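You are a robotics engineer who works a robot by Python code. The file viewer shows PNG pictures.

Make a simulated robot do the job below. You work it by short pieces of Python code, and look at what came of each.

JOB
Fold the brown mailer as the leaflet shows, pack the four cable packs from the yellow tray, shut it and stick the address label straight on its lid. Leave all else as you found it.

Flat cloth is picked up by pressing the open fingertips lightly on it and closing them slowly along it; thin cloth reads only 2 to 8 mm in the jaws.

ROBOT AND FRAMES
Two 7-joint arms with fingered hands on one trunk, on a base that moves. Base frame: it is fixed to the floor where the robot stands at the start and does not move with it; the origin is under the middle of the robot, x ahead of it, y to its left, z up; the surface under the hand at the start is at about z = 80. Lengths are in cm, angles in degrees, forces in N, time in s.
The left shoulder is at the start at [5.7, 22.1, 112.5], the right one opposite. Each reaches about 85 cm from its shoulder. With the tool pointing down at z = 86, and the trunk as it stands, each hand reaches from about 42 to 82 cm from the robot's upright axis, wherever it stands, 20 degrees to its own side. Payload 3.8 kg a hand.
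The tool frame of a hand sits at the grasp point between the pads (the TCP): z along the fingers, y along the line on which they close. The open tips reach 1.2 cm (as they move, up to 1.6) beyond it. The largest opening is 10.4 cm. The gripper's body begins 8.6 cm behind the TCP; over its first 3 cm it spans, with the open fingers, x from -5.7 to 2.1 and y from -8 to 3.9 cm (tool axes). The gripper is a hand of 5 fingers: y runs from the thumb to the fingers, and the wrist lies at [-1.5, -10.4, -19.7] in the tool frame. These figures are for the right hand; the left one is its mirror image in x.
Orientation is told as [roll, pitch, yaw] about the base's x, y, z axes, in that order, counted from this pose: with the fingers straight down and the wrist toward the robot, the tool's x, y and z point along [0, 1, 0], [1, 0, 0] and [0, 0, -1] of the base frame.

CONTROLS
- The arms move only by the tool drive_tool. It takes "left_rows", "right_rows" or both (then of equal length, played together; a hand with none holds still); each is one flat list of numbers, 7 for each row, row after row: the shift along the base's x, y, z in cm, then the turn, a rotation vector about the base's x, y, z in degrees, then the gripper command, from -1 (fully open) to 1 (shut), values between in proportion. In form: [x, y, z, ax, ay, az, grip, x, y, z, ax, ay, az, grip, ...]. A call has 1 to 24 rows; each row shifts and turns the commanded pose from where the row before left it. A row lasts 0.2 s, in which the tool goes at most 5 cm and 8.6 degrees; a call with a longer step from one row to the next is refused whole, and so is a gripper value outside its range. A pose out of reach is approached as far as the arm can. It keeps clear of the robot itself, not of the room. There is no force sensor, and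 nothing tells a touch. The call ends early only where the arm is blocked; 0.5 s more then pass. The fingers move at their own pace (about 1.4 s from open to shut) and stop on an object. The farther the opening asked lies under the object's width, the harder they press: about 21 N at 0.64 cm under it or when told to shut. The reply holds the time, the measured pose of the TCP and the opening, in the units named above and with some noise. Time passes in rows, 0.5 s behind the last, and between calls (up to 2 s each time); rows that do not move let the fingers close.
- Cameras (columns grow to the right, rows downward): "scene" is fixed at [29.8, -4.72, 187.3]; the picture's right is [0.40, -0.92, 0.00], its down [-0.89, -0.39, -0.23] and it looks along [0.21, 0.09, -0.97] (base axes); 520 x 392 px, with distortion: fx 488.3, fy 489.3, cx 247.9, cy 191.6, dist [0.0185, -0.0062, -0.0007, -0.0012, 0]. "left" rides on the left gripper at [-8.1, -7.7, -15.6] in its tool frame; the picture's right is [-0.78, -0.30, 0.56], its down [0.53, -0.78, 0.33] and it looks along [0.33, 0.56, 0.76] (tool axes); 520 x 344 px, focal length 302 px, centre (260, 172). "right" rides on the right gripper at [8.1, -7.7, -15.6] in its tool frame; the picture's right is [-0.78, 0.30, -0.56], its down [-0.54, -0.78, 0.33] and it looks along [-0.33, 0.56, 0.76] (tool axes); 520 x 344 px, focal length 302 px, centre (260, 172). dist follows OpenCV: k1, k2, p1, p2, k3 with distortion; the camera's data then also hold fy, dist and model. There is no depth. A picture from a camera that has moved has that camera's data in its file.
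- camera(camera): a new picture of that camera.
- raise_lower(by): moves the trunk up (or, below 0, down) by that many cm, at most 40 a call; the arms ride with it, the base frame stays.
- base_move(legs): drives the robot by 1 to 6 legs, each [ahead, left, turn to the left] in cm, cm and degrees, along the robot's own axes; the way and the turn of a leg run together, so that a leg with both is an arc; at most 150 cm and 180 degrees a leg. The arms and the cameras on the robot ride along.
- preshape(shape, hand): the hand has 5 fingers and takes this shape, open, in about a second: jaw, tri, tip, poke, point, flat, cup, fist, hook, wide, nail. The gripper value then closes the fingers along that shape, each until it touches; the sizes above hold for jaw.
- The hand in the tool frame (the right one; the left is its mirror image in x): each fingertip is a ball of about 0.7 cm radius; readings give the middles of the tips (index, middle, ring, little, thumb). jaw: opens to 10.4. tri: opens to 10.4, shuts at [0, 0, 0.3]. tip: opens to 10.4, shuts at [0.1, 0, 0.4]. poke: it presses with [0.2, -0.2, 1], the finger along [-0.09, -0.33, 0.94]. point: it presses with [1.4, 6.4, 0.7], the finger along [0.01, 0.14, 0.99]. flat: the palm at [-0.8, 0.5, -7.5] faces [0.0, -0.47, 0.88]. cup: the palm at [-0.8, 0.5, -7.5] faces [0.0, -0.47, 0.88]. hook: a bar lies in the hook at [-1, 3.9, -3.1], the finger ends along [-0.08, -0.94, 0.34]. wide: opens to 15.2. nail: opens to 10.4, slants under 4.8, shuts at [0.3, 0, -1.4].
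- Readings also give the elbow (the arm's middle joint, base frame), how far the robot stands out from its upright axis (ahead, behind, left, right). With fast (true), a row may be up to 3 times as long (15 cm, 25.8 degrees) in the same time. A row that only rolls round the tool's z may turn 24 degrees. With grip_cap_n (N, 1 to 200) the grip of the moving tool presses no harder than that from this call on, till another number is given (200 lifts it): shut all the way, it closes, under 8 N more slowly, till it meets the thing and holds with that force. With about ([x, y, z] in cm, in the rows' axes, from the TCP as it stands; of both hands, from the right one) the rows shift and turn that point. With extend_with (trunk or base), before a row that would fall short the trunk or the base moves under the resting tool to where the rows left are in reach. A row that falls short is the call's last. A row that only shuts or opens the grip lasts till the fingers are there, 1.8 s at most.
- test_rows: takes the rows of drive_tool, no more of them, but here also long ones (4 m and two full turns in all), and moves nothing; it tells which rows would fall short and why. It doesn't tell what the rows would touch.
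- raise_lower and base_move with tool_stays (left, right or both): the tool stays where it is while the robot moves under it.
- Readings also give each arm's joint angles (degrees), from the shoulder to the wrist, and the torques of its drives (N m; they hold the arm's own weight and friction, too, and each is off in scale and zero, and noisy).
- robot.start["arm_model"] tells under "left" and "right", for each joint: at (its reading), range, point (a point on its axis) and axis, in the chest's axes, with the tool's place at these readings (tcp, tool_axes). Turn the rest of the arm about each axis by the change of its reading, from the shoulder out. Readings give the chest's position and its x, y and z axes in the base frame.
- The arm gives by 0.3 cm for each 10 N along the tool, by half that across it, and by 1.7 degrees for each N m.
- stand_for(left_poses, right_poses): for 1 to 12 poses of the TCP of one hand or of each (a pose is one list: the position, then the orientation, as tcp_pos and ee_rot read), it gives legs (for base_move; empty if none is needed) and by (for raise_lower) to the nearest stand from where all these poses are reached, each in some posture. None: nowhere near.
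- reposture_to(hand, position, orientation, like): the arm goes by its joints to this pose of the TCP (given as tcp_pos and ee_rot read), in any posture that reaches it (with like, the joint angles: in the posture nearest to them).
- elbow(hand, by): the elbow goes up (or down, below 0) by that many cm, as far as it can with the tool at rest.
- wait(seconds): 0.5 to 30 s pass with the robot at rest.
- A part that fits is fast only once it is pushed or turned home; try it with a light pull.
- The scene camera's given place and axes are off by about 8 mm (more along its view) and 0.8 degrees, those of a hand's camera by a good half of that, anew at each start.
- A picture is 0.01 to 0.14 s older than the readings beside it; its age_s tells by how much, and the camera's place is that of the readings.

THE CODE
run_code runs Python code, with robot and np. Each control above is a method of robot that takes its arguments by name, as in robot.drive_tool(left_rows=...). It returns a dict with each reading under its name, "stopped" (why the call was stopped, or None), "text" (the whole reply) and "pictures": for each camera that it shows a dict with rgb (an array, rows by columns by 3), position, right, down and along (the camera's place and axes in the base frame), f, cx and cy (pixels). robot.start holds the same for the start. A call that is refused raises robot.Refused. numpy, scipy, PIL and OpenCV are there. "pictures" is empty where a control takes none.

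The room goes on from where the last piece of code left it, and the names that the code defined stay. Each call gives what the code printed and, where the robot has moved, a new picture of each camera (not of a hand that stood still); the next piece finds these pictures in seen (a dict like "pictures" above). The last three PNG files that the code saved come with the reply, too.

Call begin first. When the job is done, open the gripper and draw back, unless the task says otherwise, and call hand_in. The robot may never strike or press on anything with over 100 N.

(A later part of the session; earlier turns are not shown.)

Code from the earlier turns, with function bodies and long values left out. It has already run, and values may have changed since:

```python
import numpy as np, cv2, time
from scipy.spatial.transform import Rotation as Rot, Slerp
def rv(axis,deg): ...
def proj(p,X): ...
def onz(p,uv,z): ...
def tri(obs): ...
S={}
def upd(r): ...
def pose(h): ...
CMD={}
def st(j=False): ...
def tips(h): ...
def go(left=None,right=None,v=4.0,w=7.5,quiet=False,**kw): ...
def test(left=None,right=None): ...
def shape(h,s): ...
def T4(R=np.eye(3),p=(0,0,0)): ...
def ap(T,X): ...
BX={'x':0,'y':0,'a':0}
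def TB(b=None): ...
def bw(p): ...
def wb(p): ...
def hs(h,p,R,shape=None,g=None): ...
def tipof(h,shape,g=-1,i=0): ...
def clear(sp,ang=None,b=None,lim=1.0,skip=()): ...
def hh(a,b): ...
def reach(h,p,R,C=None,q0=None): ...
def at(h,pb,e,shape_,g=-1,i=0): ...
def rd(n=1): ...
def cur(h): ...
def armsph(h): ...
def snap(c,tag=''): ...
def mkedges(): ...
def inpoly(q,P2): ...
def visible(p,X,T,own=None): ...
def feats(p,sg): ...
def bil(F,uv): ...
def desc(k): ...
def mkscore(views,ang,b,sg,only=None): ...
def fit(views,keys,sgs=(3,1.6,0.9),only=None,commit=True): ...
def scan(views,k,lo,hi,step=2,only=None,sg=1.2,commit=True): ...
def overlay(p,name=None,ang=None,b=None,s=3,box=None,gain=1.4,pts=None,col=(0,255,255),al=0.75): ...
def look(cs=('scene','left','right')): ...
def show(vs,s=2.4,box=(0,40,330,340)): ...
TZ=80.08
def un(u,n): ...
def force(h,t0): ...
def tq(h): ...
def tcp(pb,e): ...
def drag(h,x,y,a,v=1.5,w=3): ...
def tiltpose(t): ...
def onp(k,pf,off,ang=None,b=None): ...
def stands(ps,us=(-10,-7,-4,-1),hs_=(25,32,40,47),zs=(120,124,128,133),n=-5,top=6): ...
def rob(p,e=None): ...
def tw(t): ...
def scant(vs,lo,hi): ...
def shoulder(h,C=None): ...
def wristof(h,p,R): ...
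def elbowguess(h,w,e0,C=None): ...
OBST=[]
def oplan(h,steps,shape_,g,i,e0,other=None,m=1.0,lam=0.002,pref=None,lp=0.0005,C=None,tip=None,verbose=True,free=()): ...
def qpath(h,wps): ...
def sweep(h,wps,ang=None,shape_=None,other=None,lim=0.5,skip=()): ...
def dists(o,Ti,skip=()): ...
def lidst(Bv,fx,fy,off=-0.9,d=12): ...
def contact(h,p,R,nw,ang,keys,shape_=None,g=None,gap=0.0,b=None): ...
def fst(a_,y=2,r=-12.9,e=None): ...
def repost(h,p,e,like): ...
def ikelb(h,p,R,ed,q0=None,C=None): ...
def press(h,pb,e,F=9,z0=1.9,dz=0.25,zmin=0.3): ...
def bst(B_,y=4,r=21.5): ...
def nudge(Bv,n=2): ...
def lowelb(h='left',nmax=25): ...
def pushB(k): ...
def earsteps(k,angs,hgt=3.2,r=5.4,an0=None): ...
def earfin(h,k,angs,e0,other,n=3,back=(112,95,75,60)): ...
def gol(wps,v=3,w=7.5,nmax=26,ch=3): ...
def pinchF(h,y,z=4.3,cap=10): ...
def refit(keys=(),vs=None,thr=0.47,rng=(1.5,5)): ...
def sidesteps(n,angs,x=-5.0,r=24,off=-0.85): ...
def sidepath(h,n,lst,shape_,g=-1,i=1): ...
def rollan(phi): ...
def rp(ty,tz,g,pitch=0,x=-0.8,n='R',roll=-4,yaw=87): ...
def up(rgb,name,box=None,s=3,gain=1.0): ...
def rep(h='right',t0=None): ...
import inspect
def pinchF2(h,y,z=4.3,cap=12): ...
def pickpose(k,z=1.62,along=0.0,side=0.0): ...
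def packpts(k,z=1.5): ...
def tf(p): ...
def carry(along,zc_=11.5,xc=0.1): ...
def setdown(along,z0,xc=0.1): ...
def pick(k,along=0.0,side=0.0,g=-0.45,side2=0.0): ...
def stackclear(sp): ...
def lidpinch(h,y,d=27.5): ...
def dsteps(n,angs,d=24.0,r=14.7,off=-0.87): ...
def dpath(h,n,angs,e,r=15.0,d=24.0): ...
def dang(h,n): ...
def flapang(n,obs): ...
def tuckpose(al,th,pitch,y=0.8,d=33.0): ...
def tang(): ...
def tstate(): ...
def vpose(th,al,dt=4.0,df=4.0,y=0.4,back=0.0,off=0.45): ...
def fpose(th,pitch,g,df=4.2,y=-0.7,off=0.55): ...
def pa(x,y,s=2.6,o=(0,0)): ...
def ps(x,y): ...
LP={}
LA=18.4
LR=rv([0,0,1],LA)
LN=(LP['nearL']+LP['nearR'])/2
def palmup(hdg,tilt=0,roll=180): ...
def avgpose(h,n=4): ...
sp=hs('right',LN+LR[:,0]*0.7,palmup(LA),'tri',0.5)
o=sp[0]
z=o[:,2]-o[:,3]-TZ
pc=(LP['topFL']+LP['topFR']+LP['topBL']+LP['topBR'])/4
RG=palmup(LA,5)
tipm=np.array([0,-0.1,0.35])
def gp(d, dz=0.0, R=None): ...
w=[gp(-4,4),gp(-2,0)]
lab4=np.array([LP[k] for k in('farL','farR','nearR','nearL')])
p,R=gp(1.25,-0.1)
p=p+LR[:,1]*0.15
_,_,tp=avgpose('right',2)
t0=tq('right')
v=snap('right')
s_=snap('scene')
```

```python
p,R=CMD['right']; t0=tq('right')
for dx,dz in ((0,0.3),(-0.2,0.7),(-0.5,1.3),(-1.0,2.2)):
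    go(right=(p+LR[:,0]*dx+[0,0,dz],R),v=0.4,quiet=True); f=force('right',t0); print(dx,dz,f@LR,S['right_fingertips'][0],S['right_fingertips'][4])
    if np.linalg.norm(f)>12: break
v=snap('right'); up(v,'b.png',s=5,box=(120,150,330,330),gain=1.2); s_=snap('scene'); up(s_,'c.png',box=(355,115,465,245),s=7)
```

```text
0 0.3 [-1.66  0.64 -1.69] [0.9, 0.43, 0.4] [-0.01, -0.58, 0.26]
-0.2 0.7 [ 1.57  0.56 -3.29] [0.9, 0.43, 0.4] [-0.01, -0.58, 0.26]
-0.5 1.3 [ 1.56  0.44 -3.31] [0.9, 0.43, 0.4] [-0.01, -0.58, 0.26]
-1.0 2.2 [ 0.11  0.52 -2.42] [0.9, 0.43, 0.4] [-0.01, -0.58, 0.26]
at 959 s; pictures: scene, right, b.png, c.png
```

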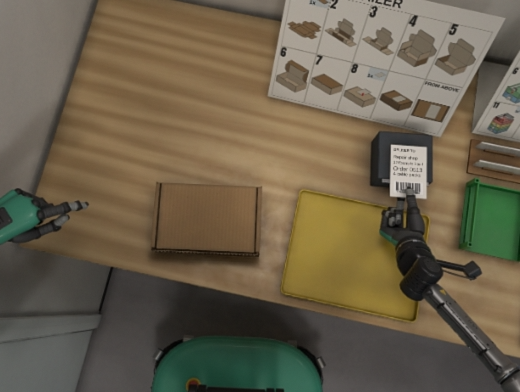

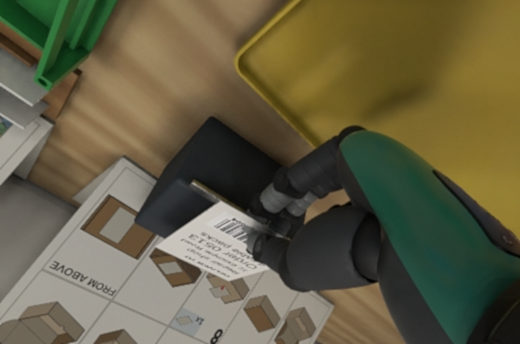

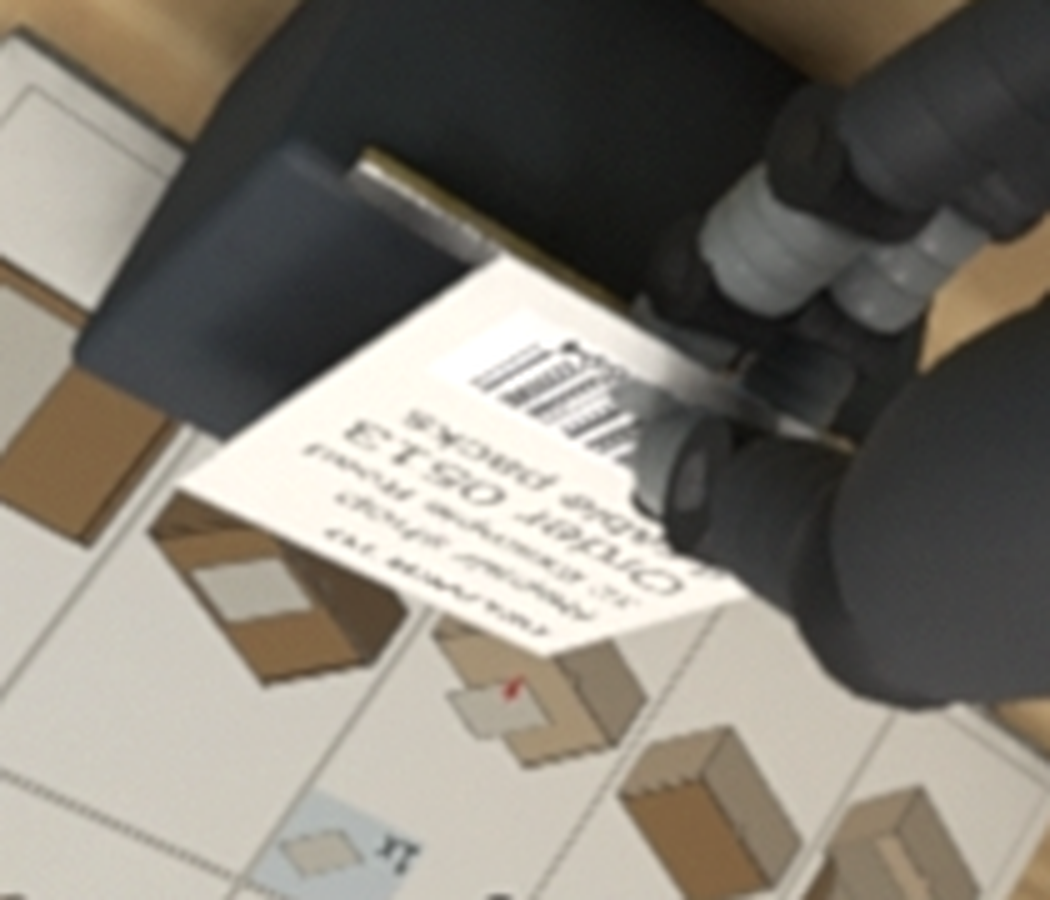

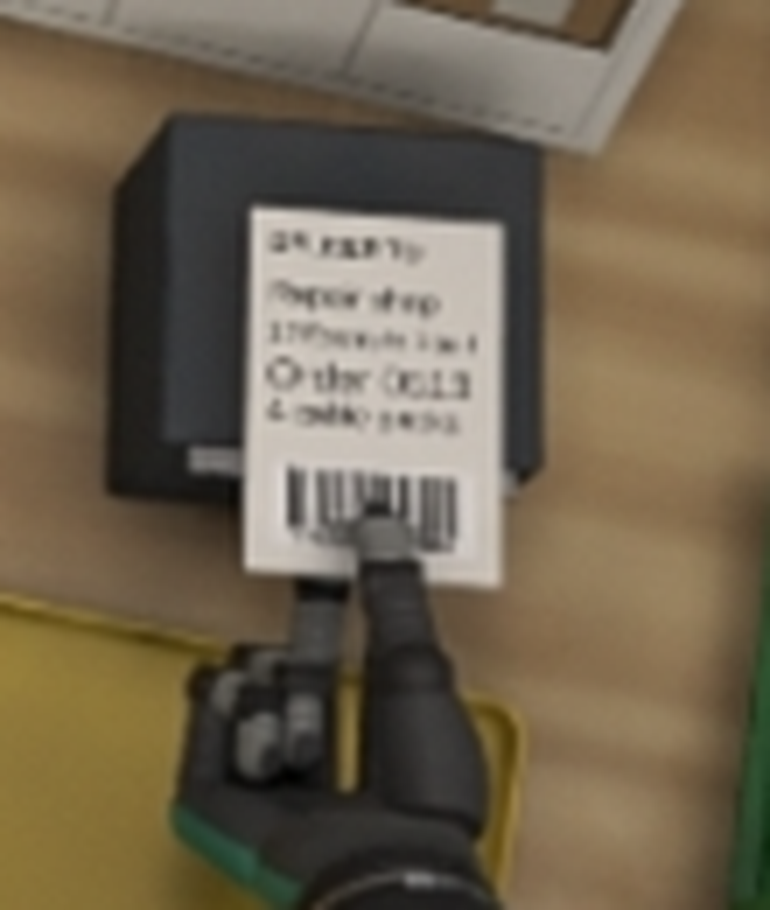

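```python
p,R=CMD['right']
RB=palmup(BX['a'],5)
def bp(x,y,z,R): return bw((x,y,z))-R@tipm,R      # pinch point in the box's frame
w=[(p-LR[:,0]*3+[0,0,5],R),bp(-4.4,-1.7,14,RB)]
test(right=w); sweep('right',w,other=armsph('left'))
go(right=w,v=2.5,w=4); st(1)
gol([at('left',(3,17,17),(-5,-15,-62),'point',-1,0)],v=2)
vs=refit(['lid']); 
up(vs[0],'a.png',box=(135,165,285,275),s=8); up(vs[1],'b.png',s=2.6,gain=1.1); up(vs[2],'c.png',s=2.6)
```

```text
every row is in reach
right fingertips at the last pose, as now bent (base frame): [[39.6, 6.3, 93.6], [38.9, 8.0, 93.5], [32.1, 7.1, 95.1], [31.1, 8.0, 95.3], [39.2, 7.1, 94.6]]
sweep right {}
right at [38.94  7.01 94.13] [2.3, 85.0, -157.0] err [-0.1  -0.19  0.12] [-0.19 -0.07 -0.05] gap 0.04 
left [29.58, 33.75, 99.77] [-5.0, -19.9, -27.1] gap 9.6 point elb [-9.04, 25.18, 105.36]
   q [8.2, 34.6, 18.9, 94.6, 82.7, -82.6, -53.5] tq [8.22, 8.61, 4.7, 5.12, 0.98, 0.68, -0.21]
right [38.94, 7.01, 94.13] [2.3, 85.0, -157.0] gap 0.04 tri elb [27.01, -30.65, 107.26]
   q [45.1, 12.2, -85.1, 99.6, -3.6, -86.8, -95.2] tq [12.32, -4.54, 6.5, 5.93, -0.53, 0.05, 0.1]
t 963.8 stopped None base [-2.3, -14.28, 19.9] chest [-4.21, -15.08, 128.63]
left at [ 1.38 23.17 15.45] err [-0.04  0.19  0.21] elbn 23.9 max 24.2
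fit 0.674 {'x': 43.0, 'y': 10.17, 'a': 20.83, 'lid': 92.69}
u 44.2 n 1.6 a 20.8 score 0.67
at 966 s; pictures: scene, right, left, a.png, b.png, c.png
```

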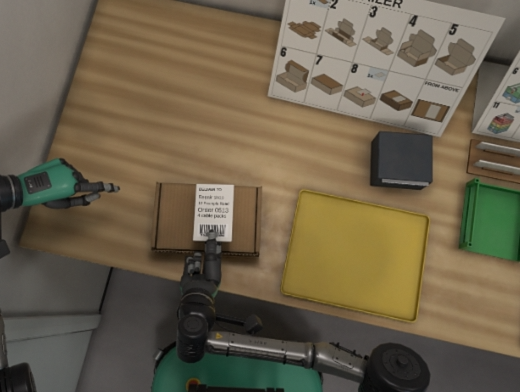

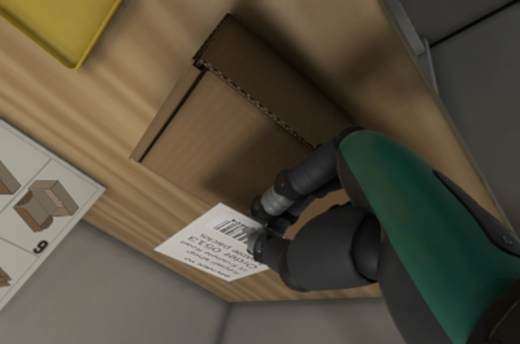

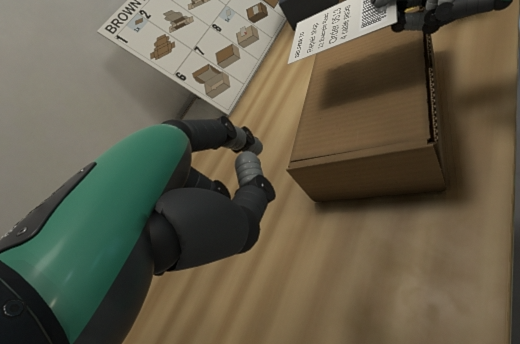

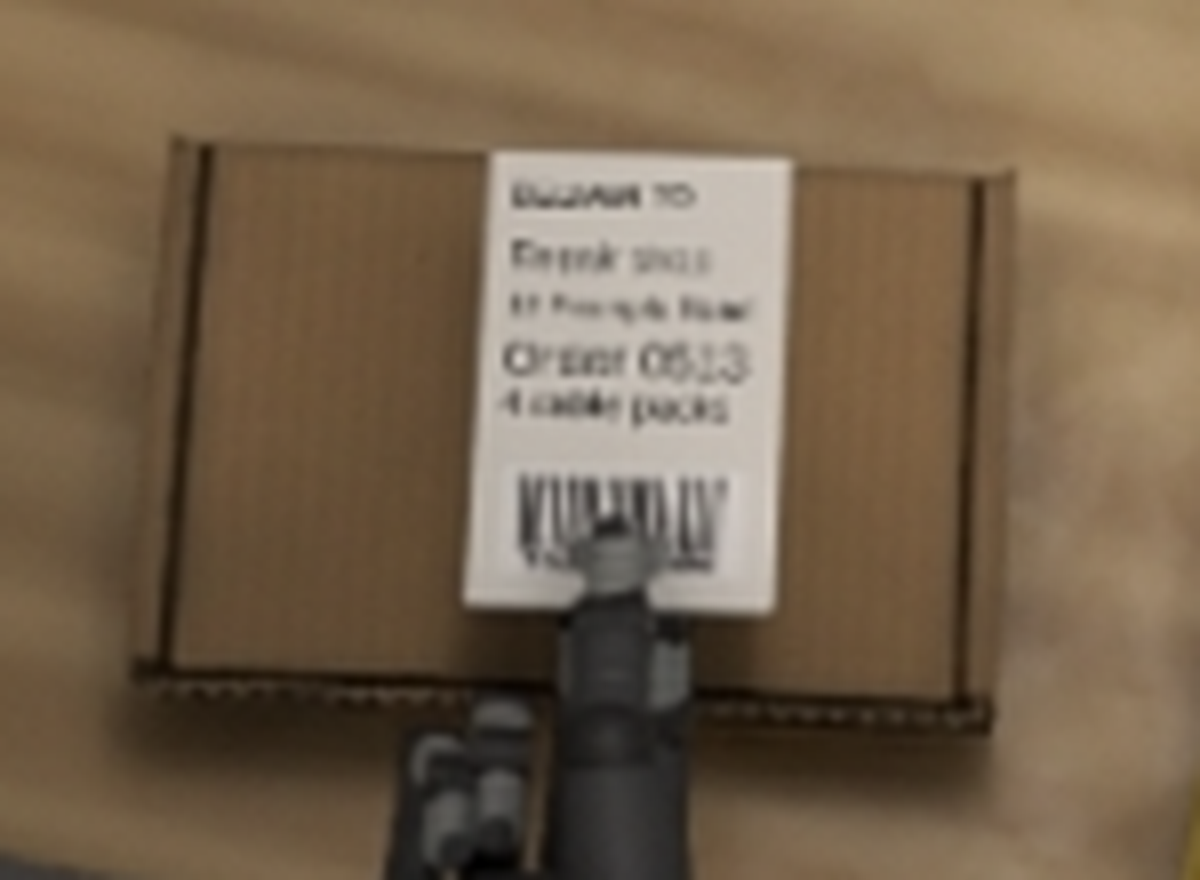

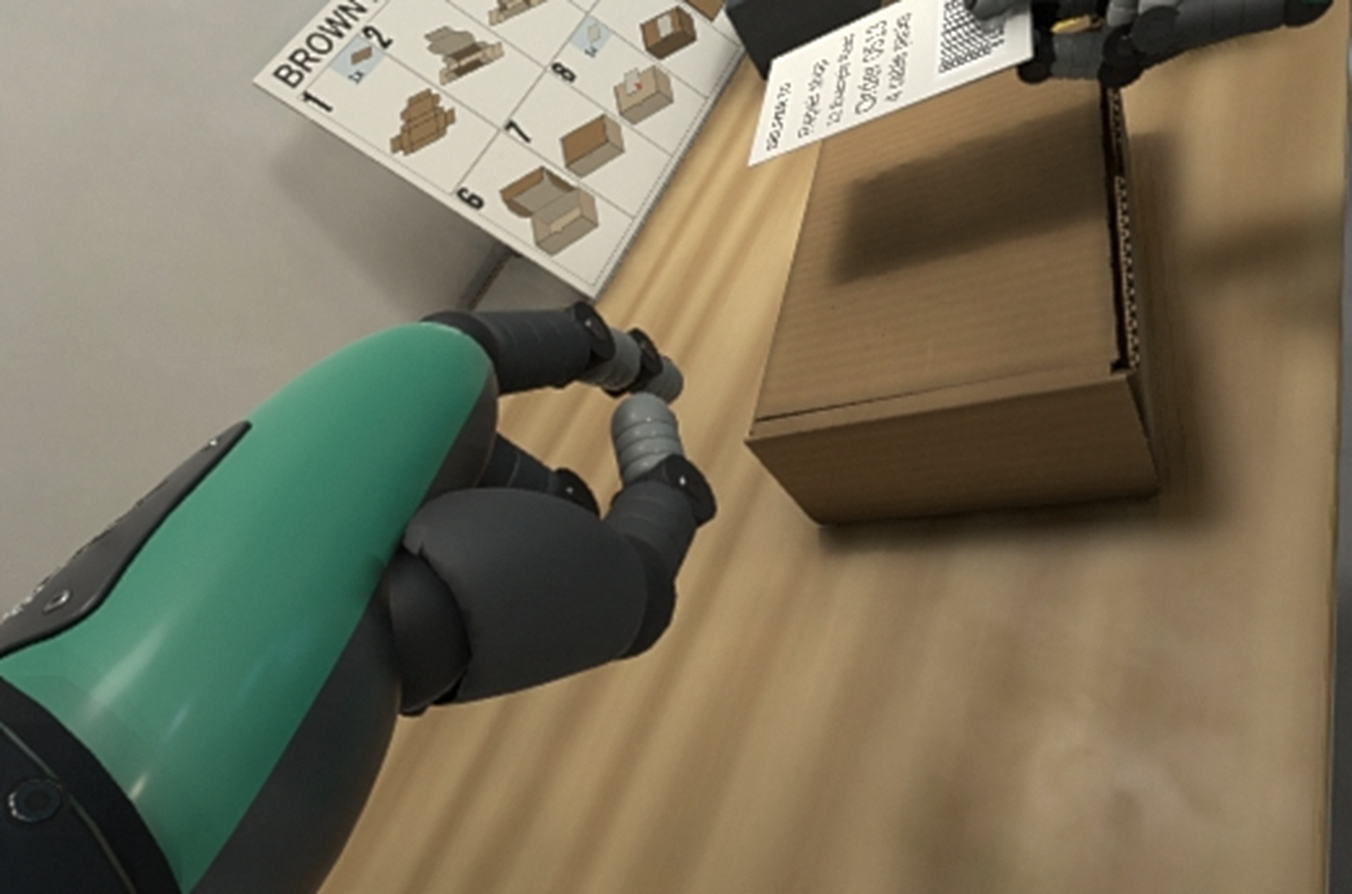

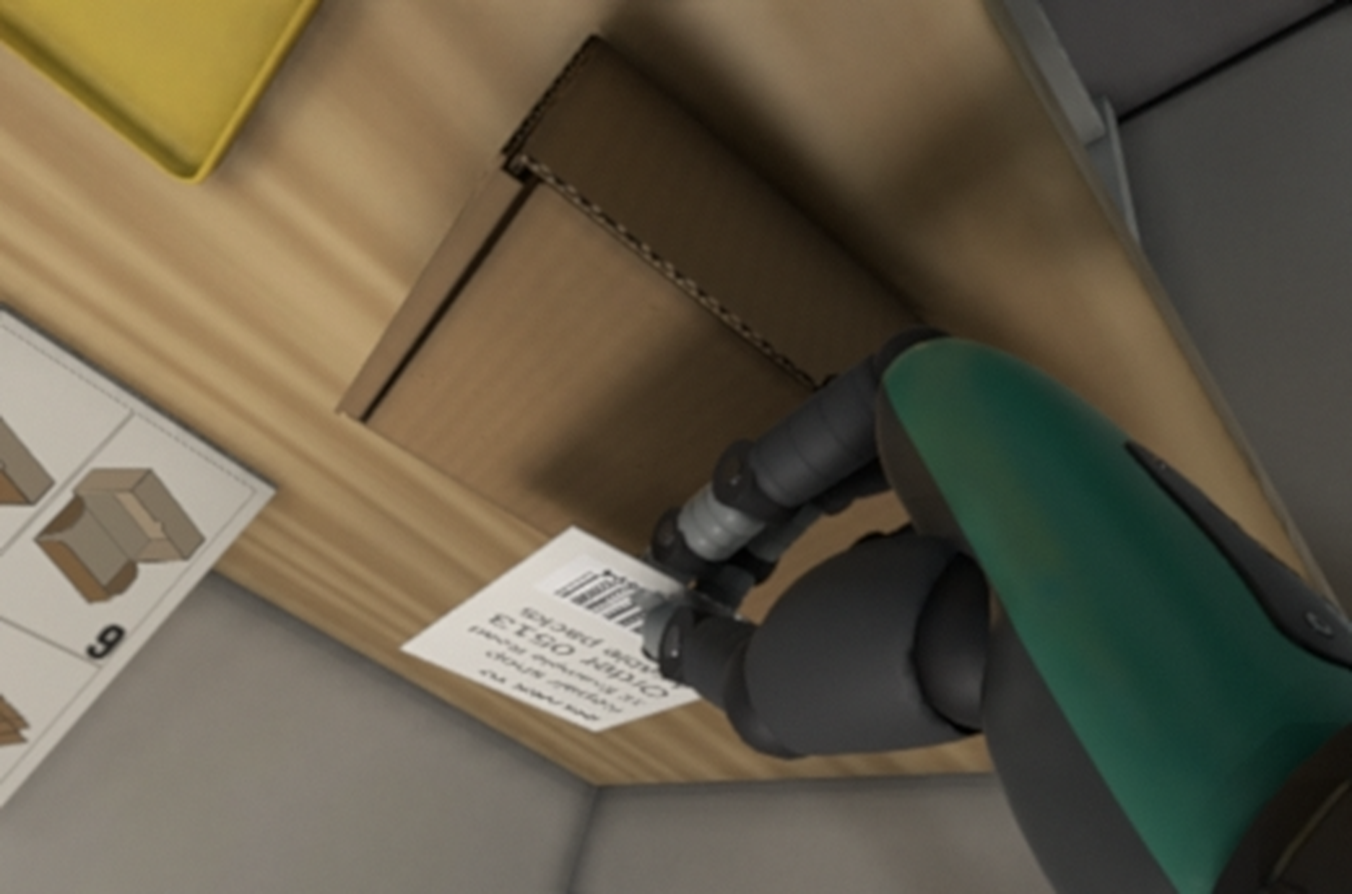

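```python
from scipy.optimize import least_squares
LM={'farL':(5.7,3.85,0),'farR':(5.7,-3.85,0),'nearR':(-5.7,-3.85,0),'nearL':(-5.7,3.85,0)}
def labfit(obs,x0=(0,-1.7,14,0,0,0),fixz=None):
    def Tm(x): return TB()@T4(Rot.from_euler('xyz',x[3:],degrees=True).as_matrix(),x[:3])
    def res(x):
        T=Tm(x); r=[ (proj(v,ap(T,LM[k]))[0]-uv)*wgt for v,k,uv,wgt in obs]
        r=np.concatenate(r)
        if fixz is not None: r=np.r_[r,(x[2]-fixz)*30,x[3]*5,x[4]*3]
        return r
    r=least_squares(res,np.array(x0,float)); print('label in box frame: centre',r.x[:3],'roll,pitch,yaw',r.x[3:],'res',np.abs(r.fun).max().round(2)); return Tm(r.x),r.x
def p8(x,y): return np.array(pa(x,y,8,(135,165)))
def p26(x,y): return np.array(pa(x,y))
ob=[(vs[0],k,p8(*q),2) for k,q in (('farL',(491,152)),('farR',(795,160)),('nearR',(776,613)),('nearL',(464,605)))]
ob+=[(vs[1],k,p26(*q),.5) for k,q in (('farL',(749,166)),('farR',(775,60)),('nearL',(1033,58)))]
ob+=[(vs[2],k,p26(*q),.5) for k,q in (('nearR',(572,526)),('farR',(402,649)),('farL',(594,731)))]
TL,xl=labfit(ob)
for q,z in (((172,134),7.5),((1015,170),7.5),((992,733),7.3),((133,682),7.3),((212,146),7.3),((970,180),7.3),((953,695),7.1),((173,666),7.1)):
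    print(wb(onz(vs[0],p8(*q),TZ+z)[0]))
for ob_ in ([(vs[0],p8(172,134)),(vs[1],p26(745,441))],[(vs[0],p8(1015,170)),(vs[2],p26(336,411))],[(vs[0],p8(970,180)),(vs[2],p26(366,423))],[(vs[0],p8(212,146)),(vs[1],p26(754,419))],[(vs[0],p8(173,666)),(vs[1],p26(1112,360))]):
    X,e=tri(ob_); print('tri',wb(X),[float(x) for x in e])
pm,Rm_,tp=avgpose('right',5); print(pm-CMD['right'][0],np.degrees(Rot.from_matrix(Rm_@CMD['right'][1].T).as_rotvec()))
TT=np.linalg.inv(T4(Rm_,pm))@TL; print(TT, tp)
```

```text
label in box frame: centre [-0.16 -1.64 14.04] roll,pitch,yaw [-3.64 -1.29  0.27] res 0.64
[ 7.28 11.6   7.5 ]
[  7.25 -11.15   7.5 ]
[ -7.83 -11.09   7.3 ]
[-7.44 11.39  7.3 ]
[ 7.04 10.53  7.3 ]
[ 6.97 -9.95  7.3 ]
[ -6.87 -10.03   7.1 ]
[-6.96 10.42  7.1 ]
tri [ 7.39 11.68  7.14] [0.1, 0.2]
tri [  7.35 -11.21   7.12] [0.3, 0.6]
tri [  7.03 -10.05   7.08] [0.5, 1.1]
tri [ 7.11 10.58  7.21] [0.3, 0.5]
tri [-6.79 10.49  6.76] [0.6, 1.7]
[-0.09 -0.24  0.14] [-0.09 -0.08  0.09]
[[-0.   -1.   -0.06  0.08]
 [-0.11  0.06 -0.99 -0.38]
 [ 0.99  0.   -0.11  4.74]
 [ 0.    0.    0.    1.  ]] [[ 0.84  0.36  0.44]
 [-0.91  0.52  0.33]
 [-2.54 -0.42 -6.59]
 [-3.72 -0.57 -7.03]
 [-0.01 -0.58  0.26]]
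at 969 s; pictures: scene
```

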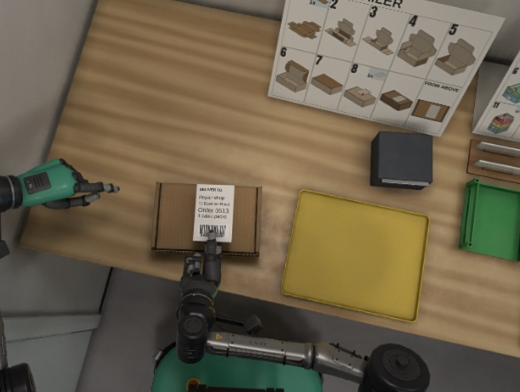

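```python
import inspect
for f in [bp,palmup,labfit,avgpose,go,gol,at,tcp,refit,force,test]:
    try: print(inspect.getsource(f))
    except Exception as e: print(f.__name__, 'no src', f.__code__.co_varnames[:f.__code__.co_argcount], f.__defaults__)
print(BX, TT, TL)
st(1)
p=snap('scene'); up(p,'s.png',(135,165,285,275),8)
```

```text
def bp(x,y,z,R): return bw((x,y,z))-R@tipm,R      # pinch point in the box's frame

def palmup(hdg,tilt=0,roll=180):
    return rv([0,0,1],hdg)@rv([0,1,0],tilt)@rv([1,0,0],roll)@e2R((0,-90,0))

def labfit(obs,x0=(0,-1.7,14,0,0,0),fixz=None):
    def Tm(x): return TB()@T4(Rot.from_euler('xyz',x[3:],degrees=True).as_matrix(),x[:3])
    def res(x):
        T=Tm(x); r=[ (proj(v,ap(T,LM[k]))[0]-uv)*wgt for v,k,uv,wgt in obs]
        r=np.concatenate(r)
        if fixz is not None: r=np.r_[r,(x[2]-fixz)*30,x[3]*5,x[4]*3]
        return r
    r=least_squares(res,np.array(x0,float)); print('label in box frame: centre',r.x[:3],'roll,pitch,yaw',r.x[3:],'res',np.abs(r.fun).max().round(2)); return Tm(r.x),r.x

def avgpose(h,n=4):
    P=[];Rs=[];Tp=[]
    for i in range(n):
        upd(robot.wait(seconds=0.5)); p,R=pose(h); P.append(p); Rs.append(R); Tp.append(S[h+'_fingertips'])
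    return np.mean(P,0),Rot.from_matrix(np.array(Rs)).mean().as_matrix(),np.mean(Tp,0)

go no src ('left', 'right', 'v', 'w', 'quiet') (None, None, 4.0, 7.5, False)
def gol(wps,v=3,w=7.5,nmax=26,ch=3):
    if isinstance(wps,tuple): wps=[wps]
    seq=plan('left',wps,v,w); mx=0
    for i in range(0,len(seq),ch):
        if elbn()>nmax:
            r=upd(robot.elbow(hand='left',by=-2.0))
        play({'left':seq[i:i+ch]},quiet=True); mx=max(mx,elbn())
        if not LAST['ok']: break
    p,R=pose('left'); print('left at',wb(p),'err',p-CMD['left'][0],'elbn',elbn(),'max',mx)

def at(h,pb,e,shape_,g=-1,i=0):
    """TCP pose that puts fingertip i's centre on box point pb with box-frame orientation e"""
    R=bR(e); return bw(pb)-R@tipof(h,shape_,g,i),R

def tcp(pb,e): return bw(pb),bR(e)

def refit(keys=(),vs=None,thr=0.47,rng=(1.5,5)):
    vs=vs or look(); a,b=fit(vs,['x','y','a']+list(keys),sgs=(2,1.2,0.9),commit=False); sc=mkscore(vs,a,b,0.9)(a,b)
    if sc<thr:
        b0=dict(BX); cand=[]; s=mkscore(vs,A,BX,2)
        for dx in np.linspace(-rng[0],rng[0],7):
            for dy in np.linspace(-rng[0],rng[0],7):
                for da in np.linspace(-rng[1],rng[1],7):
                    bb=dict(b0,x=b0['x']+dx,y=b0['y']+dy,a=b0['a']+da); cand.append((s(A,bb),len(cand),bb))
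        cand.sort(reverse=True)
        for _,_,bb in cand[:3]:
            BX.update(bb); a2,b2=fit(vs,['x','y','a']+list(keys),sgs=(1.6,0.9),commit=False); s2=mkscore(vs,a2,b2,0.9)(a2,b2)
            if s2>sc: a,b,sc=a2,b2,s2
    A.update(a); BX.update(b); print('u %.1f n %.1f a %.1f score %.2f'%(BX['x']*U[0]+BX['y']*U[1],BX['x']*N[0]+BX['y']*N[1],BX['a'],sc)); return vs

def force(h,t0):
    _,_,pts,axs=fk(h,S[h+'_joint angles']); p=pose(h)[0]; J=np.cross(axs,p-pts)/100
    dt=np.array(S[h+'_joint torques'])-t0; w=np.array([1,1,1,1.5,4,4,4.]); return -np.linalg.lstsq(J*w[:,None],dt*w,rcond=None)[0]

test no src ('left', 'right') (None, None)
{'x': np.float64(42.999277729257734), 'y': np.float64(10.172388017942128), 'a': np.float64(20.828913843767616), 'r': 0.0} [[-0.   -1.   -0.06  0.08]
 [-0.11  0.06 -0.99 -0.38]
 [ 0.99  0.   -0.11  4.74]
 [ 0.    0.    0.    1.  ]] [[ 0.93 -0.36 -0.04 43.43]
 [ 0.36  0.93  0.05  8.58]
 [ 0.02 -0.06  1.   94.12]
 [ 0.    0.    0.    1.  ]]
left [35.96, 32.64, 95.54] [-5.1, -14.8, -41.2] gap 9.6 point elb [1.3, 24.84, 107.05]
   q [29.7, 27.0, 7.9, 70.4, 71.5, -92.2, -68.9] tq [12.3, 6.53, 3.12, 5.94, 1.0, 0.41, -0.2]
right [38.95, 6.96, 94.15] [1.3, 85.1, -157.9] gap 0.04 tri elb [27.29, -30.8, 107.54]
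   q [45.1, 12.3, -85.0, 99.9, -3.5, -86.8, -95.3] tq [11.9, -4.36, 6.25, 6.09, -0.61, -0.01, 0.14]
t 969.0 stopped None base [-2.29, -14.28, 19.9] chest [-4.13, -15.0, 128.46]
at 969 s; pictures: s.png
```

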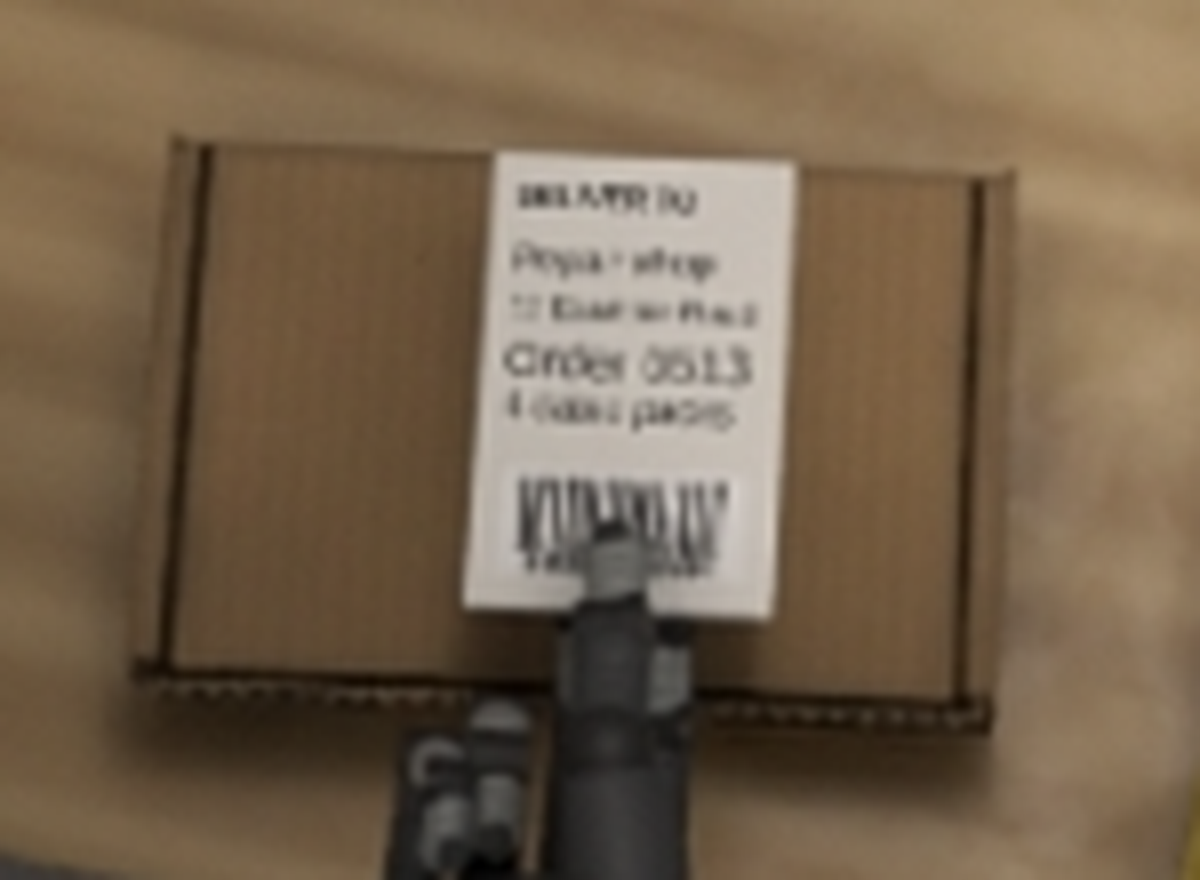

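```python
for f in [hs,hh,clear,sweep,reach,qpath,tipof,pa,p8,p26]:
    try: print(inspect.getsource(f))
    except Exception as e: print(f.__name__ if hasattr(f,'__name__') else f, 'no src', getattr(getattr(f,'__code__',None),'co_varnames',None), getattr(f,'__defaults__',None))
print(LM, tipm)
print(np.round(TT,4))
pm,Rm,tp=avgpose('right',4)
print(pm-CMD['right'][0], np.degrees(Rot.from_matrix(Rm@CMD['right'][1].T).as_rotvec()))
print([np.round(wb(t),2) for t in tp])
```

```text
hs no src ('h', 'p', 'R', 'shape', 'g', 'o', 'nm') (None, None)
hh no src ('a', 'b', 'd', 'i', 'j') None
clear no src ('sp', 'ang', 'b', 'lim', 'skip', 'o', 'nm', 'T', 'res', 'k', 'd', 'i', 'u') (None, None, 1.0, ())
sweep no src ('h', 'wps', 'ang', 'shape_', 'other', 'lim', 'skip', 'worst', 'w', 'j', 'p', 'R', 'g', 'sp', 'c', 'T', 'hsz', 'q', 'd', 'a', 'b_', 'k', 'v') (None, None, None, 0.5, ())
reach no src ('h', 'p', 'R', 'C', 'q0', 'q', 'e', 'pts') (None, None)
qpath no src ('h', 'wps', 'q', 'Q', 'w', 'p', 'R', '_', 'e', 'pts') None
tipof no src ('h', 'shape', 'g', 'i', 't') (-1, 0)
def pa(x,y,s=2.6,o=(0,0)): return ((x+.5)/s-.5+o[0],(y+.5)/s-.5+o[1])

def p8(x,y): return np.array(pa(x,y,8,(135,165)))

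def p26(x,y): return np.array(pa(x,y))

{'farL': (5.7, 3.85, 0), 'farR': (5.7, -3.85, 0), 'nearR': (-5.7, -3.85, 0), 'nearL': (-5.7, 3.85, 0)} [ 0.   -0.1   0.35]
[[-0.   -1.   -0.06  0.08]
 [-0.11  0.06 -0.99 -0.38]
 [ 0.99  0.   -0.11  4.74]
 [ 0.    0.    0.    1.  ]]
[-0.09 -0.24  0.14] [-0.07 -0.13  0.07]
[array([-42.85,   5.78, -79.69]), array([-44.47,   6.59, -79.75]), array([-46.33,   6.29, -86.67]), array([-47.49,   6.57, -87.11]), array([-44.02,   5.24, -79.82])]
at 971 s; pictures: scene
```

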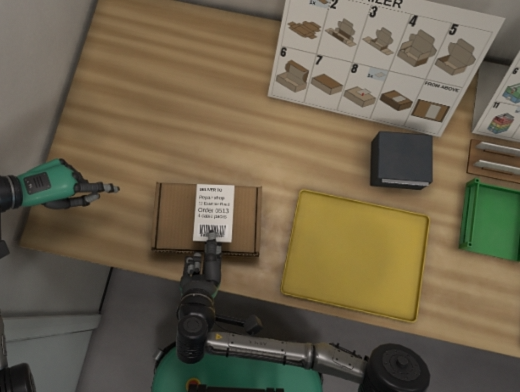

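```python
print(tp)
print(np.round(np.linalg.inv(TB())@T4(Rm,pm)@TT,3))
OFF=pm-CMD['right'][0]
def labpose(xf,y,zf,pitch,roll=0,yaw=0):
    """TCP command so that the label's far-edge middle is at box (xf,y,zf), nose-down by pitch"""
    R=Rot.from_euler('xyz',[roll,pitch,yaw],degrees=True).as_matrix()
    c=np.array([xf,y,zf])-R@np.array([5.7,0,0])
    T=TB()@T4(R,c)@np.linalg.inv(TT)
    return T[:3,3]-OFF,T[:3,:3]
for pit in (6,9,12,15):
    p,R=labpose(5.78,-1.45,7.25,pit)
    sp=hs('right',p+OFF,R,'tri',1)
    low=sorted([(round(wb(s[0])[2]-s[1],2),np.round(wb(s[0]),1).tolist(),s[1],s[2]) for s in sp if wb(s[0])[0]>-9],key=lambda t:t[0])[:5]
    print(pit,'tcp',wb(p)); 
    for l in low: print('   ',l)
    low=sorted([(round(wb(s[0])[2]-s[1],2),np.round(wb(s[0]),1).tolist(),s[1],s[2]) for s in sp],key=lambda t:t[0])[:2]; print('  all',low)
    print(test(right=[(p,R,1)]))
```

```text
[[ 0.89  0.34  0.39]
 [-0.91  0.52  0.33]
 [-2.54 -0.42 -6.59]
 [-3.72 -0.57 -7.03]
 [-0.01 -0.58  0.26]]
[[ 1.   -0.   -0.02 -0.17]
 [ 0.01  1.    0.06 -1.64]
 [ 0.02 -0.06  1.   14.05]
 [ 0.    0.    0.    1.  ]]
Traceback (most recent call last):
  File "code166", line 13, in <module>
    low=sorted([(round(wb(s[0])[2]-s[1],2),np.round(wb(s[0]),1).tolist(),s[1],s[2]) for s in sp if wb(s[0])[0]>-9],key=lambda t:t[0])[:5]
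                                                                                                   ~~^^^^^^
ValueError: matmul: Input operand 1 has a mismatch in its core dimension 0, with gufunc signature (n?,k),(k,m?)->(n?,m?) (size 3 is different from 4)
at 971 s; pictures: none, as the robot has not moved
```

```python
p,R=labpose(5.78,-1.45,7.25,12)
sp=hs('right',p+OFF,R,'tri',1)
print(type(sp),len(sp)); print(sp[0] if not isinstance(sp,np.ndarray) else sp[:3]); print(sp[1])
```

```text
<class 'tuple'> 2
[[ 31.58   3.83  88.73   0.95]
 [ 32.41   4.15  88.62   0.93]
 [ 33.24   4.47  88.52   0.91]
 [ 34.08   4.79  88.41   0.89]
 [ 34.91   5.11  88.31   0.87]
 [ 35.74   5.42  88.2    0.85]
 [ 35.74   5.42  88.2    0.85]
 [ 36.57   5.74  88.27   0.82]
 [ 37.39   6.05  88.33   0.78]
 [ 38.21   6.36  88.39   0.75]
 [ 38.21   6.36  88.39   0.75]
 [ 38.97   6.61  88.65   0.72]
 [ 39.72   6.87  88.91   0.7 ]
 [ 31.02   5.55  88.71   0.95]
 [ 31.88   5.88  88.49   0.93]
 [ 32.74   6.2   88.27   0.91]
 [ 33.6    6.52  88.05   0.89]
 [ 34.46   6.85  87.83   0.87]
 [ 35.32   7.17  87.61   0.85]
 [ 35.32   7.17  87.61   0.85]
 [ 36.12   7.45  87.86   0.82]
 [ 36.93   7.72  88.1    0.78]
 [ 37.74   8.    88.35   0.75]
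 [ 37.74   8.    88.35   0.75]
 [ 38.44   8.23  88.68   0.72]
 [ 39.15   8.47  89.01   0.7 ]
 [ 30.4    7.1   89.25   0.95]
 [ 31.23   7.39  89.17   0.93]
 [ 32.06   7.67  89.09   0.91]
 [ 32.89   7.96  89.01   0.89]
 [ 33.72   8.24  88.93   0.87]
 [ 34.56   8.52  88.84   0.85]
 [ 34.56   8.52  88.84   0.85]
 [ 34.77   8.51  89.65   0.82]
 [ 34.98   8.51  90.46   0.78]
 [ 35.2    8.5   91.27   0.75]
 [ 35.2    8.5   91.27   0.75]
 [ 34.51   8.16  91.75   0.72]
 [ 33.82   7.83  92.24   0.7 ]
 [ 29.65   8.6   90.04   0.95]
 [ 30.39   8.82  90.     0.93]
 [ 31.12   9.04  89.95   0.91]
 [ 31.85   9.27  89.91   0.89]
 [ 32.58   9.49  89.87   0.87]
 [ 33.32   9.72  89.82   0.85]
 [ 33.32   9.72  89.82   0.85]
 [ 33.54   9.62  90.46   0.82]
 [ 33.77   9.52  91.09   0.78]
 [ 33.99   9.42  91.72   0.75]
 [ 33.99   9.42  91.72   0.75]
 [ 33.47   9.1   92.13   0.72]
 [ 32.94   8.77  92.53   0.7 ]
 [ 31.98   3.4   94.52   1.5 ]
 [ 32.97   3.88  94.25   1.41]
 [ 33.96   4.36  93.97   1.32]
 [ 34.95   4.84  93.7    1.24]
 [ 35.93   5.32  93.42   1.15]
 [ 35.93   5.32  93.42   1.  ]
 [ 36.6    5.68  92.89   0.96]
 [ 37.26   6.03  92.36   0.93]
 [ 37.93   6.38  91.83   0.89]
 [ 38.59   6.74  91.3    0.85]
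 [ 38.59   6.74  91.3    0.8 ]
 [ 39.27   7.12  90.76   0.75]
 [ 39.95   7.51  90.23   0.7 ]
 [ 31.45   3.7   90.15   1.3 ]
 [ 31.27   3.68  91.47   1.35]
 [ 31.09   3.65  92.8    1.4 ]
 [ 30.91   3.63  94.13   1.45]
 [ 30.73   3.61  95.46   1.5 ]
 [ 30.55   3.59  96.78   1.55]
 [ 30.37   3.56  98.11   1.6 ]
 [ 30.84   5.39  90.25   1.3 ]
 [ 30.69   5.28  91.57   1.35]
 [ 30.54   5.18  92.9    1.4 ]
 [ 30.39   5.07  94.22   1.45]
 [ 30.24   4.96  95.54   1.5 ]
 [ 30.09   4.85  96.86   1.55]
 [ 29.94   4.75  98.18   1.6 ]
 [ 30.27   6.99  90.35   1.3 ]
 [ 30.14   6.8   91.67   1.35]
 [ 30.02   6.61  92.99   1.4 ]
 [ 29.9    6.43  94.3    1.45]
 [ 29.78   6.24  95.62   1.5 ]
 [ 29.66   6.05  96.94   1.55]
 [ 29.54   5.86  98.25   1.6 ]
 [ 29.76   8.4   90.44   1.3 ]
 [ 29.66   8.14  91.75   1.35]
 [ 29.57   7.88  93.07   1.4 ]
 [ 29.47   7.62  94.38   1.45]
 [ 29.38   7.37  95.69   1.5 ]
 [ 29.28   7.11  97.     1.55]
 [ 29.18   6.85  98.32   1.6 ]
 [ 28.37   4.24 101.16   3.4 ]
 [ 27.13   3.69 102.69   3.8 ]
 [ 25.89   3.15 104.23   4.2 ]
 [ 24.64   2.6  105.76   4.6 ]
 [ 24.64   2.6  105.76   6.  ]
 [ 29.42   1.41 101.39   0.8 ]
 [ 29.74  -0.23 101.38   0.8 ]
 [ 30.05  -1.88 101.37   0.8 ]
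 [ 30.37  -3.52 101.36   0.8 ]
 [ 30.69  -5.16 101.35   0.8 ]
 [ 30.32  -5.66 102.02   2.3 ]]
['index1', 'index1', 'index1', 'index1', 'index1', 'index1', 'index2', 'index2', 'index2', 'index2', 'index3', 'index3', 'index3', 'middle1', 'middle1', 'middle1', 'middle1', 'middle1', 'middle1', 'middle2', 'middle2', 'middle2', 'middle2', 'middle3', 'middle3', 'middle3', 'ring1', 'ring1', 'ring1', 'ring1', 'ring1', 'ring1', 'ring2', 'ring2', 'ring2', 'ring2', 'ring3', 'ring3', 'ring3', 'little1', 'little1', 'little1', 'little1', 'little1', 'little1', 'little2', 'little2', 'little2', 'little2', 'little3', 'little3', 'little3', 'thumb1', 'thumb1', 'thumb1', 'thumb1', 'thumb1', 'thumb2', 'thumb2', 'thumb2', 'thumb2', 'thumb2', 'thumb3', 'thumb3', 'thumb3', 'palm', 'palm', 'palm', 'palm', 'palm', 'palm', 'palm', 'palm', 'palm', 'palm', 'palm', 'palm', 'palm', 'palm', 'palm', 'palm', 'palm', 'palm', 'palm', 'palm', 'palm', 'palm', 'palm', 'palm', 'palm', 'palm', 'palm', 'palm', 'wrist', 'wrist', 'wrist', 'wrist', 'wrist', 'cam', 'cam', 'cam', 'cam', 'cam', 'cam']
at 971 s; pictures: none, as the robot has not moved
```

```python
def lows(p,R,g=1,n=4):
    sp,nm=hs('right',p+OFF,R,'tri',g)
    L=[(round(wb(s[:3])[2]-s[3],2),np.round(wb(s[:3]),1).tolist(),k) for s,k in zip(sp,nm)]
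    a=sorted([l for l in L if l[1][0]>-8.3])[:n]; b=sorted(L)[:1]
    return a,b
for pit in (9,12,15,18):
    p,R=labpose(5.78,-1.45,7.25,pit)
    print(pit,'tcp',wb(p),lows(p,R))
    print(test(right=[(p,R,1)]))
p,R=labpose(5.78,-1.45,7.25,13)
for g in (0.9,0.8,0.7,0.5): print(g,lows(p,R,g,2), [np.round(wb(p+OFF+R@tipof('right','tri',g,i)),2) for i in (0,1,4)])
# left reach
for e in [(-5,-15,-62),(-5,-15,-45),(0,-25,-50),(0,-30,-62),(0,-35,-75)]:
    w=at('left',(4.7,-1.45,8.0),e,'point')
    print(e,reach('left',w[0],w[1]))
```

```text
9 tcp [-4.35 -1.17  8.89] ([(np.float64(5.95), [-8.2, -0.1, 6.8], 'middle1'), (np.float64(5.95), [-8.2, -0.1, 6.8], 'middle2'), (np.float64(6.27), [-7.4, -0.1, 7.1], 'middle2'), (np.float64(6.59), [-6.6, -0.1, 7.4], 'middle2')], [(np.float64(5.95), [-8.2, -0.1, 6.8], 'middle1')])
every row is in reach
right fingertips at the last pose, as now bent (base frame): [[39.9, 6.5, 88.6], [39.2, 8.2, 88.6], [32.6, 7.4, 91.4], [31.8, 8.3, 91.8], [39.7, 7.4, 89.6]]
{'stopped': None, 'text': 'every row is in reach\nright fingertips at the last pose, as now bent (base frame): [[39.9, 6.5, 88.6], [39.2, 8.2, 88.6], [32.6, 7.4, 91.4], [31.8, 8.3, 91.8], [39.7, 7.4, 89.6]]', 'every row is in reach': '', 'right fingertips at the last pose, as now bent (base frame)': [[39.9, 6.5, 88.6], [39.2, 8.2, 88.6], [32.6, 7.4, 91.4], [31.8, 8.3, 91.8], [39.7, 7.4, 89.6]], 'pictures': {}}
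12 tcp [-4.24 -1.17  9.42] ([(np.float64(6.68), [-8.2, -0.1, 7.5], 'middle1'), (np.float64(6.68), [-8.2, -0.1, 7.5], 'middle2'), (np.float64(6.96), [-7.4, -0.1, 7.8], 'middle2'), (np.float64(7.24), [-6.5, -0.1, 8.0], 'middle2')], [(np.float64(6.68), [-8.2, -0.1, 7.5], 'middle1')])
every row is in reach
right fingertips at the last pose, as now bent (base frame): [[40.0, 6.6, 89.1], [39.2, 8.2, 89.1], [32.8, 7.5, 92.2], [32.1, 8.4, 92.6], [39.8, 7.4, 90.1]]
{'stopped': None, 'text': 'every row is in reach\nright fingertips at the last pose, as now bent (base frame): [[40.0, 6.6, 89.1], [39.2, 8.2, 89.1], [32.8, 7.5, 92.2], [32.1, 8.4, 92.6], [39.8, 7.4, 90.1]]', 'every row is in reach': '', 'right fingertips at the last pose, as now bent (base frame)': [[40.0, 6.6, 89.1], [39.2, 8.2, 89.1], [32.8, 7.5, 92.2], [32.1, 8.4, 92.6], [39.8, 7.4, 90.1]], 'pictures': {}}
15 tcp [-4.11 -1.17  9.95] ([(np.float64(7.42), [-8.2, -0.1, 8.3], 'middle1'), (np.float64(7.42), [-8.2, -0.1, 8.3], 'middle2'), (np.float64(7.65), [-7.3, -0.1, 8.5], 'middle2'), (np.float64(7.88), [-6.5, -0.1, 8.7], 'middle2')], [(np.float64(7.42), [-8.2, -0.1, 8.3], 'middle1')])
every row is in reach
right fingertips at the last pose, as now bent (base frame): [[40.1, 6.6, 89.6], [39.3, 8.3, 89.6], [33.1, 7.6, 93.1], [32.4, 8.5, 93.5], [40.0, 7.5, 90.7]]
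{'stopped': None, 'text': 'every row is in reach\nright fingertips at the last pose, as now bent (base frame): [[40.1, 6.6, 89.6], [39.3, 8.3, 89.6], [33.1, 7.6, 93.1], [32.4, 8.5, 93.5], [40.0, 7.5, 90.7]]', 'every row is in reach': '', 'right fingertips at the last pose, as now bent (base frame)': [[40.1, 6.6, 89.6], [39.3, 8.3, 89.6], [33.1, 7.6, 93.1], [32.4, 8.5, 93.5], [40.0, 7.5, 90.7]], 'pictures': {}}
18 tcp [-3.95 -1.17 10.48] ([(np.float64(8.15), [-8.1, -0.1, 9.0], 'middle1'), (np.float64(8.15), [-8.1, -0.1, 9.0], 'middle2'), (np.float64(8.34), [-7.3, -0.1, 9.2], 'middle2'), (np.float64(8.52), [-6.4, -0.1, 9.3], 'middle2')], [(np.float64(8.15), [-8.1, -0.1, 9.0], 'middle1')])
every row is in reach
right fingertips at the last pose, as now bent (base frame): [[40.2, 6.7, 90.1], [39.5, 8.3, 90.2], [33.4, 7.7, 93.9], [32.7, 8.6, 94.4], [40.1, 7.5, 91.2]]
{'stopped': None, 'text': 'every row is in reach\nright fingertips at the last pose, as now bent (base frame): [[40.2, 6.7, 90.1], [39.5, 8.3, 90.2], [33.4, 7.7, 93.9], [32.7, 8.6, 94.4], [40.1, 7.5, 91.2]]', 'every row is in reach': '', 'right fingertips at the last pose, as now bent (base frame)': [[40.2, 6.7, 90.1], [39.5, 8.3, 90.2], [33.4, 7.7, 93.9], [32.7, 8.6, 94.4], [40.1, 7.5, 91.2]], 'pictures': {}}
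0.9 ([(np.float64(7.01), [-7.5, -0.1, 7.8], 'middle2'), (np.float64(7.24), [-6.6, -0.1, 8.0], 'middle2')], [(np.float64(6.78), [-8.3, -0.1, 7.6], 'middle1')]) [array([-4.29, -1.91,  8.76]), array([-4.26, -0.21,  8.86]), array([-3.68, -1.42, 10.57])]
0.8 ([(np.float64(6.83), [-7.6, -0.1, 7.6], 'middle2'), (np.float64(7.03), [-6.7, -0.1, 7.8], 'middle2')], [(np.float64(6.62), [-8.5, -0.1, 7.5], 'middle1')]) [array([-4.38, -1.89,  8.51]), array([-4.35, -0.19,  8.6 ]), array([-3.61, -1.44, 10.82])]
0.7 ([(np.float64(6.64), [-7.7, -0.1, 7.5], 'middle2'), (np.float64(6.82), [-6.8, -0.1, 7.6], 'middle2')], [(np.float64(6.47), [-8.6, -0.0, 7.3], 'middle1')]) [array([-4.47, -1.87,  8.26]), array([-4.44, -0.18,  8.35]), array([-3.54, -1.46, 11.07])]
0.5 ([(np.float64(6.28), [-7.9, -0.0, 7.1], 'middle2'), (np.float64(6.39), [-7.0, -0.1, 7.2], 'middle2')], [(np.float64(6.16), [-8.8, -0.0, 7.0], 'middle1')]) [array([-4.65, -1.84,  7.76]), array([-4.62, -0.14,  7.85]), array([-3.4 , -1.49, 11.58])]
(-5, -15, -62) e 0.0 q [ 26.  10.  -5.  70.  59. -73. -65.] elb [  4.  17. 103.] n 15
(-5, -15, -45) e 0.0 q [ 13.   7.  -3.  87.  47. -63. -47.] elb [ -1.  13. 101.] n 13
(0, -25, -50) e 0.0 q [ 11.   4.   2.  84.  58. -58. -66.] elb [ -2.  12. 100.] n 12
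(0, -30, -62) e 0.0 q [ 20.   6.   4.  67.  71. -68. -84.] elb [  2.  14. 102.] n 14
(0, -35, -75) e 0.0 q [  37.    8.    4.   37.   79.  -78. -104.] elb [  9.  18. 107.] n 16
at 971 s; pictures: scene
```

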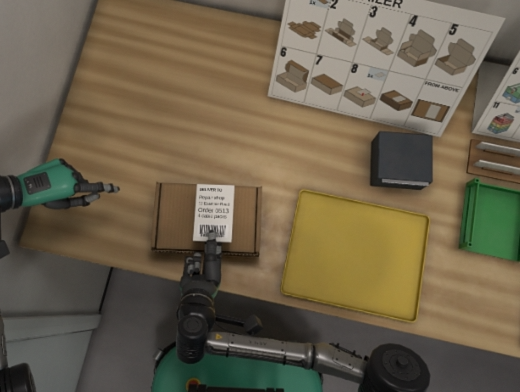

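```python
p,R=labpose(5.78,-1.45,11.0,15)
go(right=[(p,R,1)],v=1.5,w=3)
p,R=labpose(5.78,-1.45,8.2,15)
go(right=[(p,R,1)],v=0.8,w=3)
pm,Rm,tp=avgpose('right',3)
Tl=np.linalg.inv(TB())@T4(Rm,pm)@TT
print(Tl[:3,3],Rot.from_matrix(Tl[:3,:3]).as_euler('xyz',degrees=True),{k:np.round(ap(Tl,v),2) for k,v in LM.items()})
vS=snap('scene'); vR=snap('right'); vL=snap('left')
def mark(v,name,box,s,T=None,gain=1):
    from PIL import Image,ImageDraw
    im=Image.fromarray(np.clip(v['rgb'].astype(float)*gain,0,255).astype('uint8')).crop(box); im=im.resize((int(im.width*s),int(im.height*s)),Image.BICUBIC); d=ImageDraw.Draw(im)
    pts=[(bw(q),'lime') for q in [(7.05,10.5,7.15),(7.05,-10,7.15),(-6.9,10.5,6.95),(-6.9,-10,6.95)]]
    if T is not None: pts+=[(np.ravel(ap(TB()@T,q)),'red') for q in LM.values()]
    for q,c in pts:
        u=proj(v,q)[0]; x=(u[0]+.5-box[0])*s; y=(u[1]+.5-box[1])*s; d.ellipse([x-3,y-3,x+3,y+3],outline=c)
    im.save(name)
mark(vS,'s.png',(135,165,285,275),8,Tl); mark(vR,'r.png',(0,0,520,344),2.6,Tl); mark(vL,'l.png',(0,0,520,344),2.6,Tl)
```

```text
right at [39.41  7.36 94.16] [-9.0, 68.8, -168.5] err [-0.16 -0.26  0.38] [ 0.03 -0.34  0.21] gap 0.04 
right at [39.73  7.26 91.2 ] [-9.0, 68.9, -168.5] err [ 0.16 -0.36  0.22] [ 0.05 -0.44  0.21] gap 0.04 
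[ 0.48 -1.6   9.76] [-0.08 14.57  0.18] {'farL': array([5.98, 2.27, 8.32]), 'farR': array([ 6.01, -5.43,  8.34]), 'nearR': array([-5.02, -5.47, 11.2 ]), 'nearL': array([-5.05,  2.23, 11.19])}
at 975 s; pictures: scene, right, s.png, r.png, l.png
```

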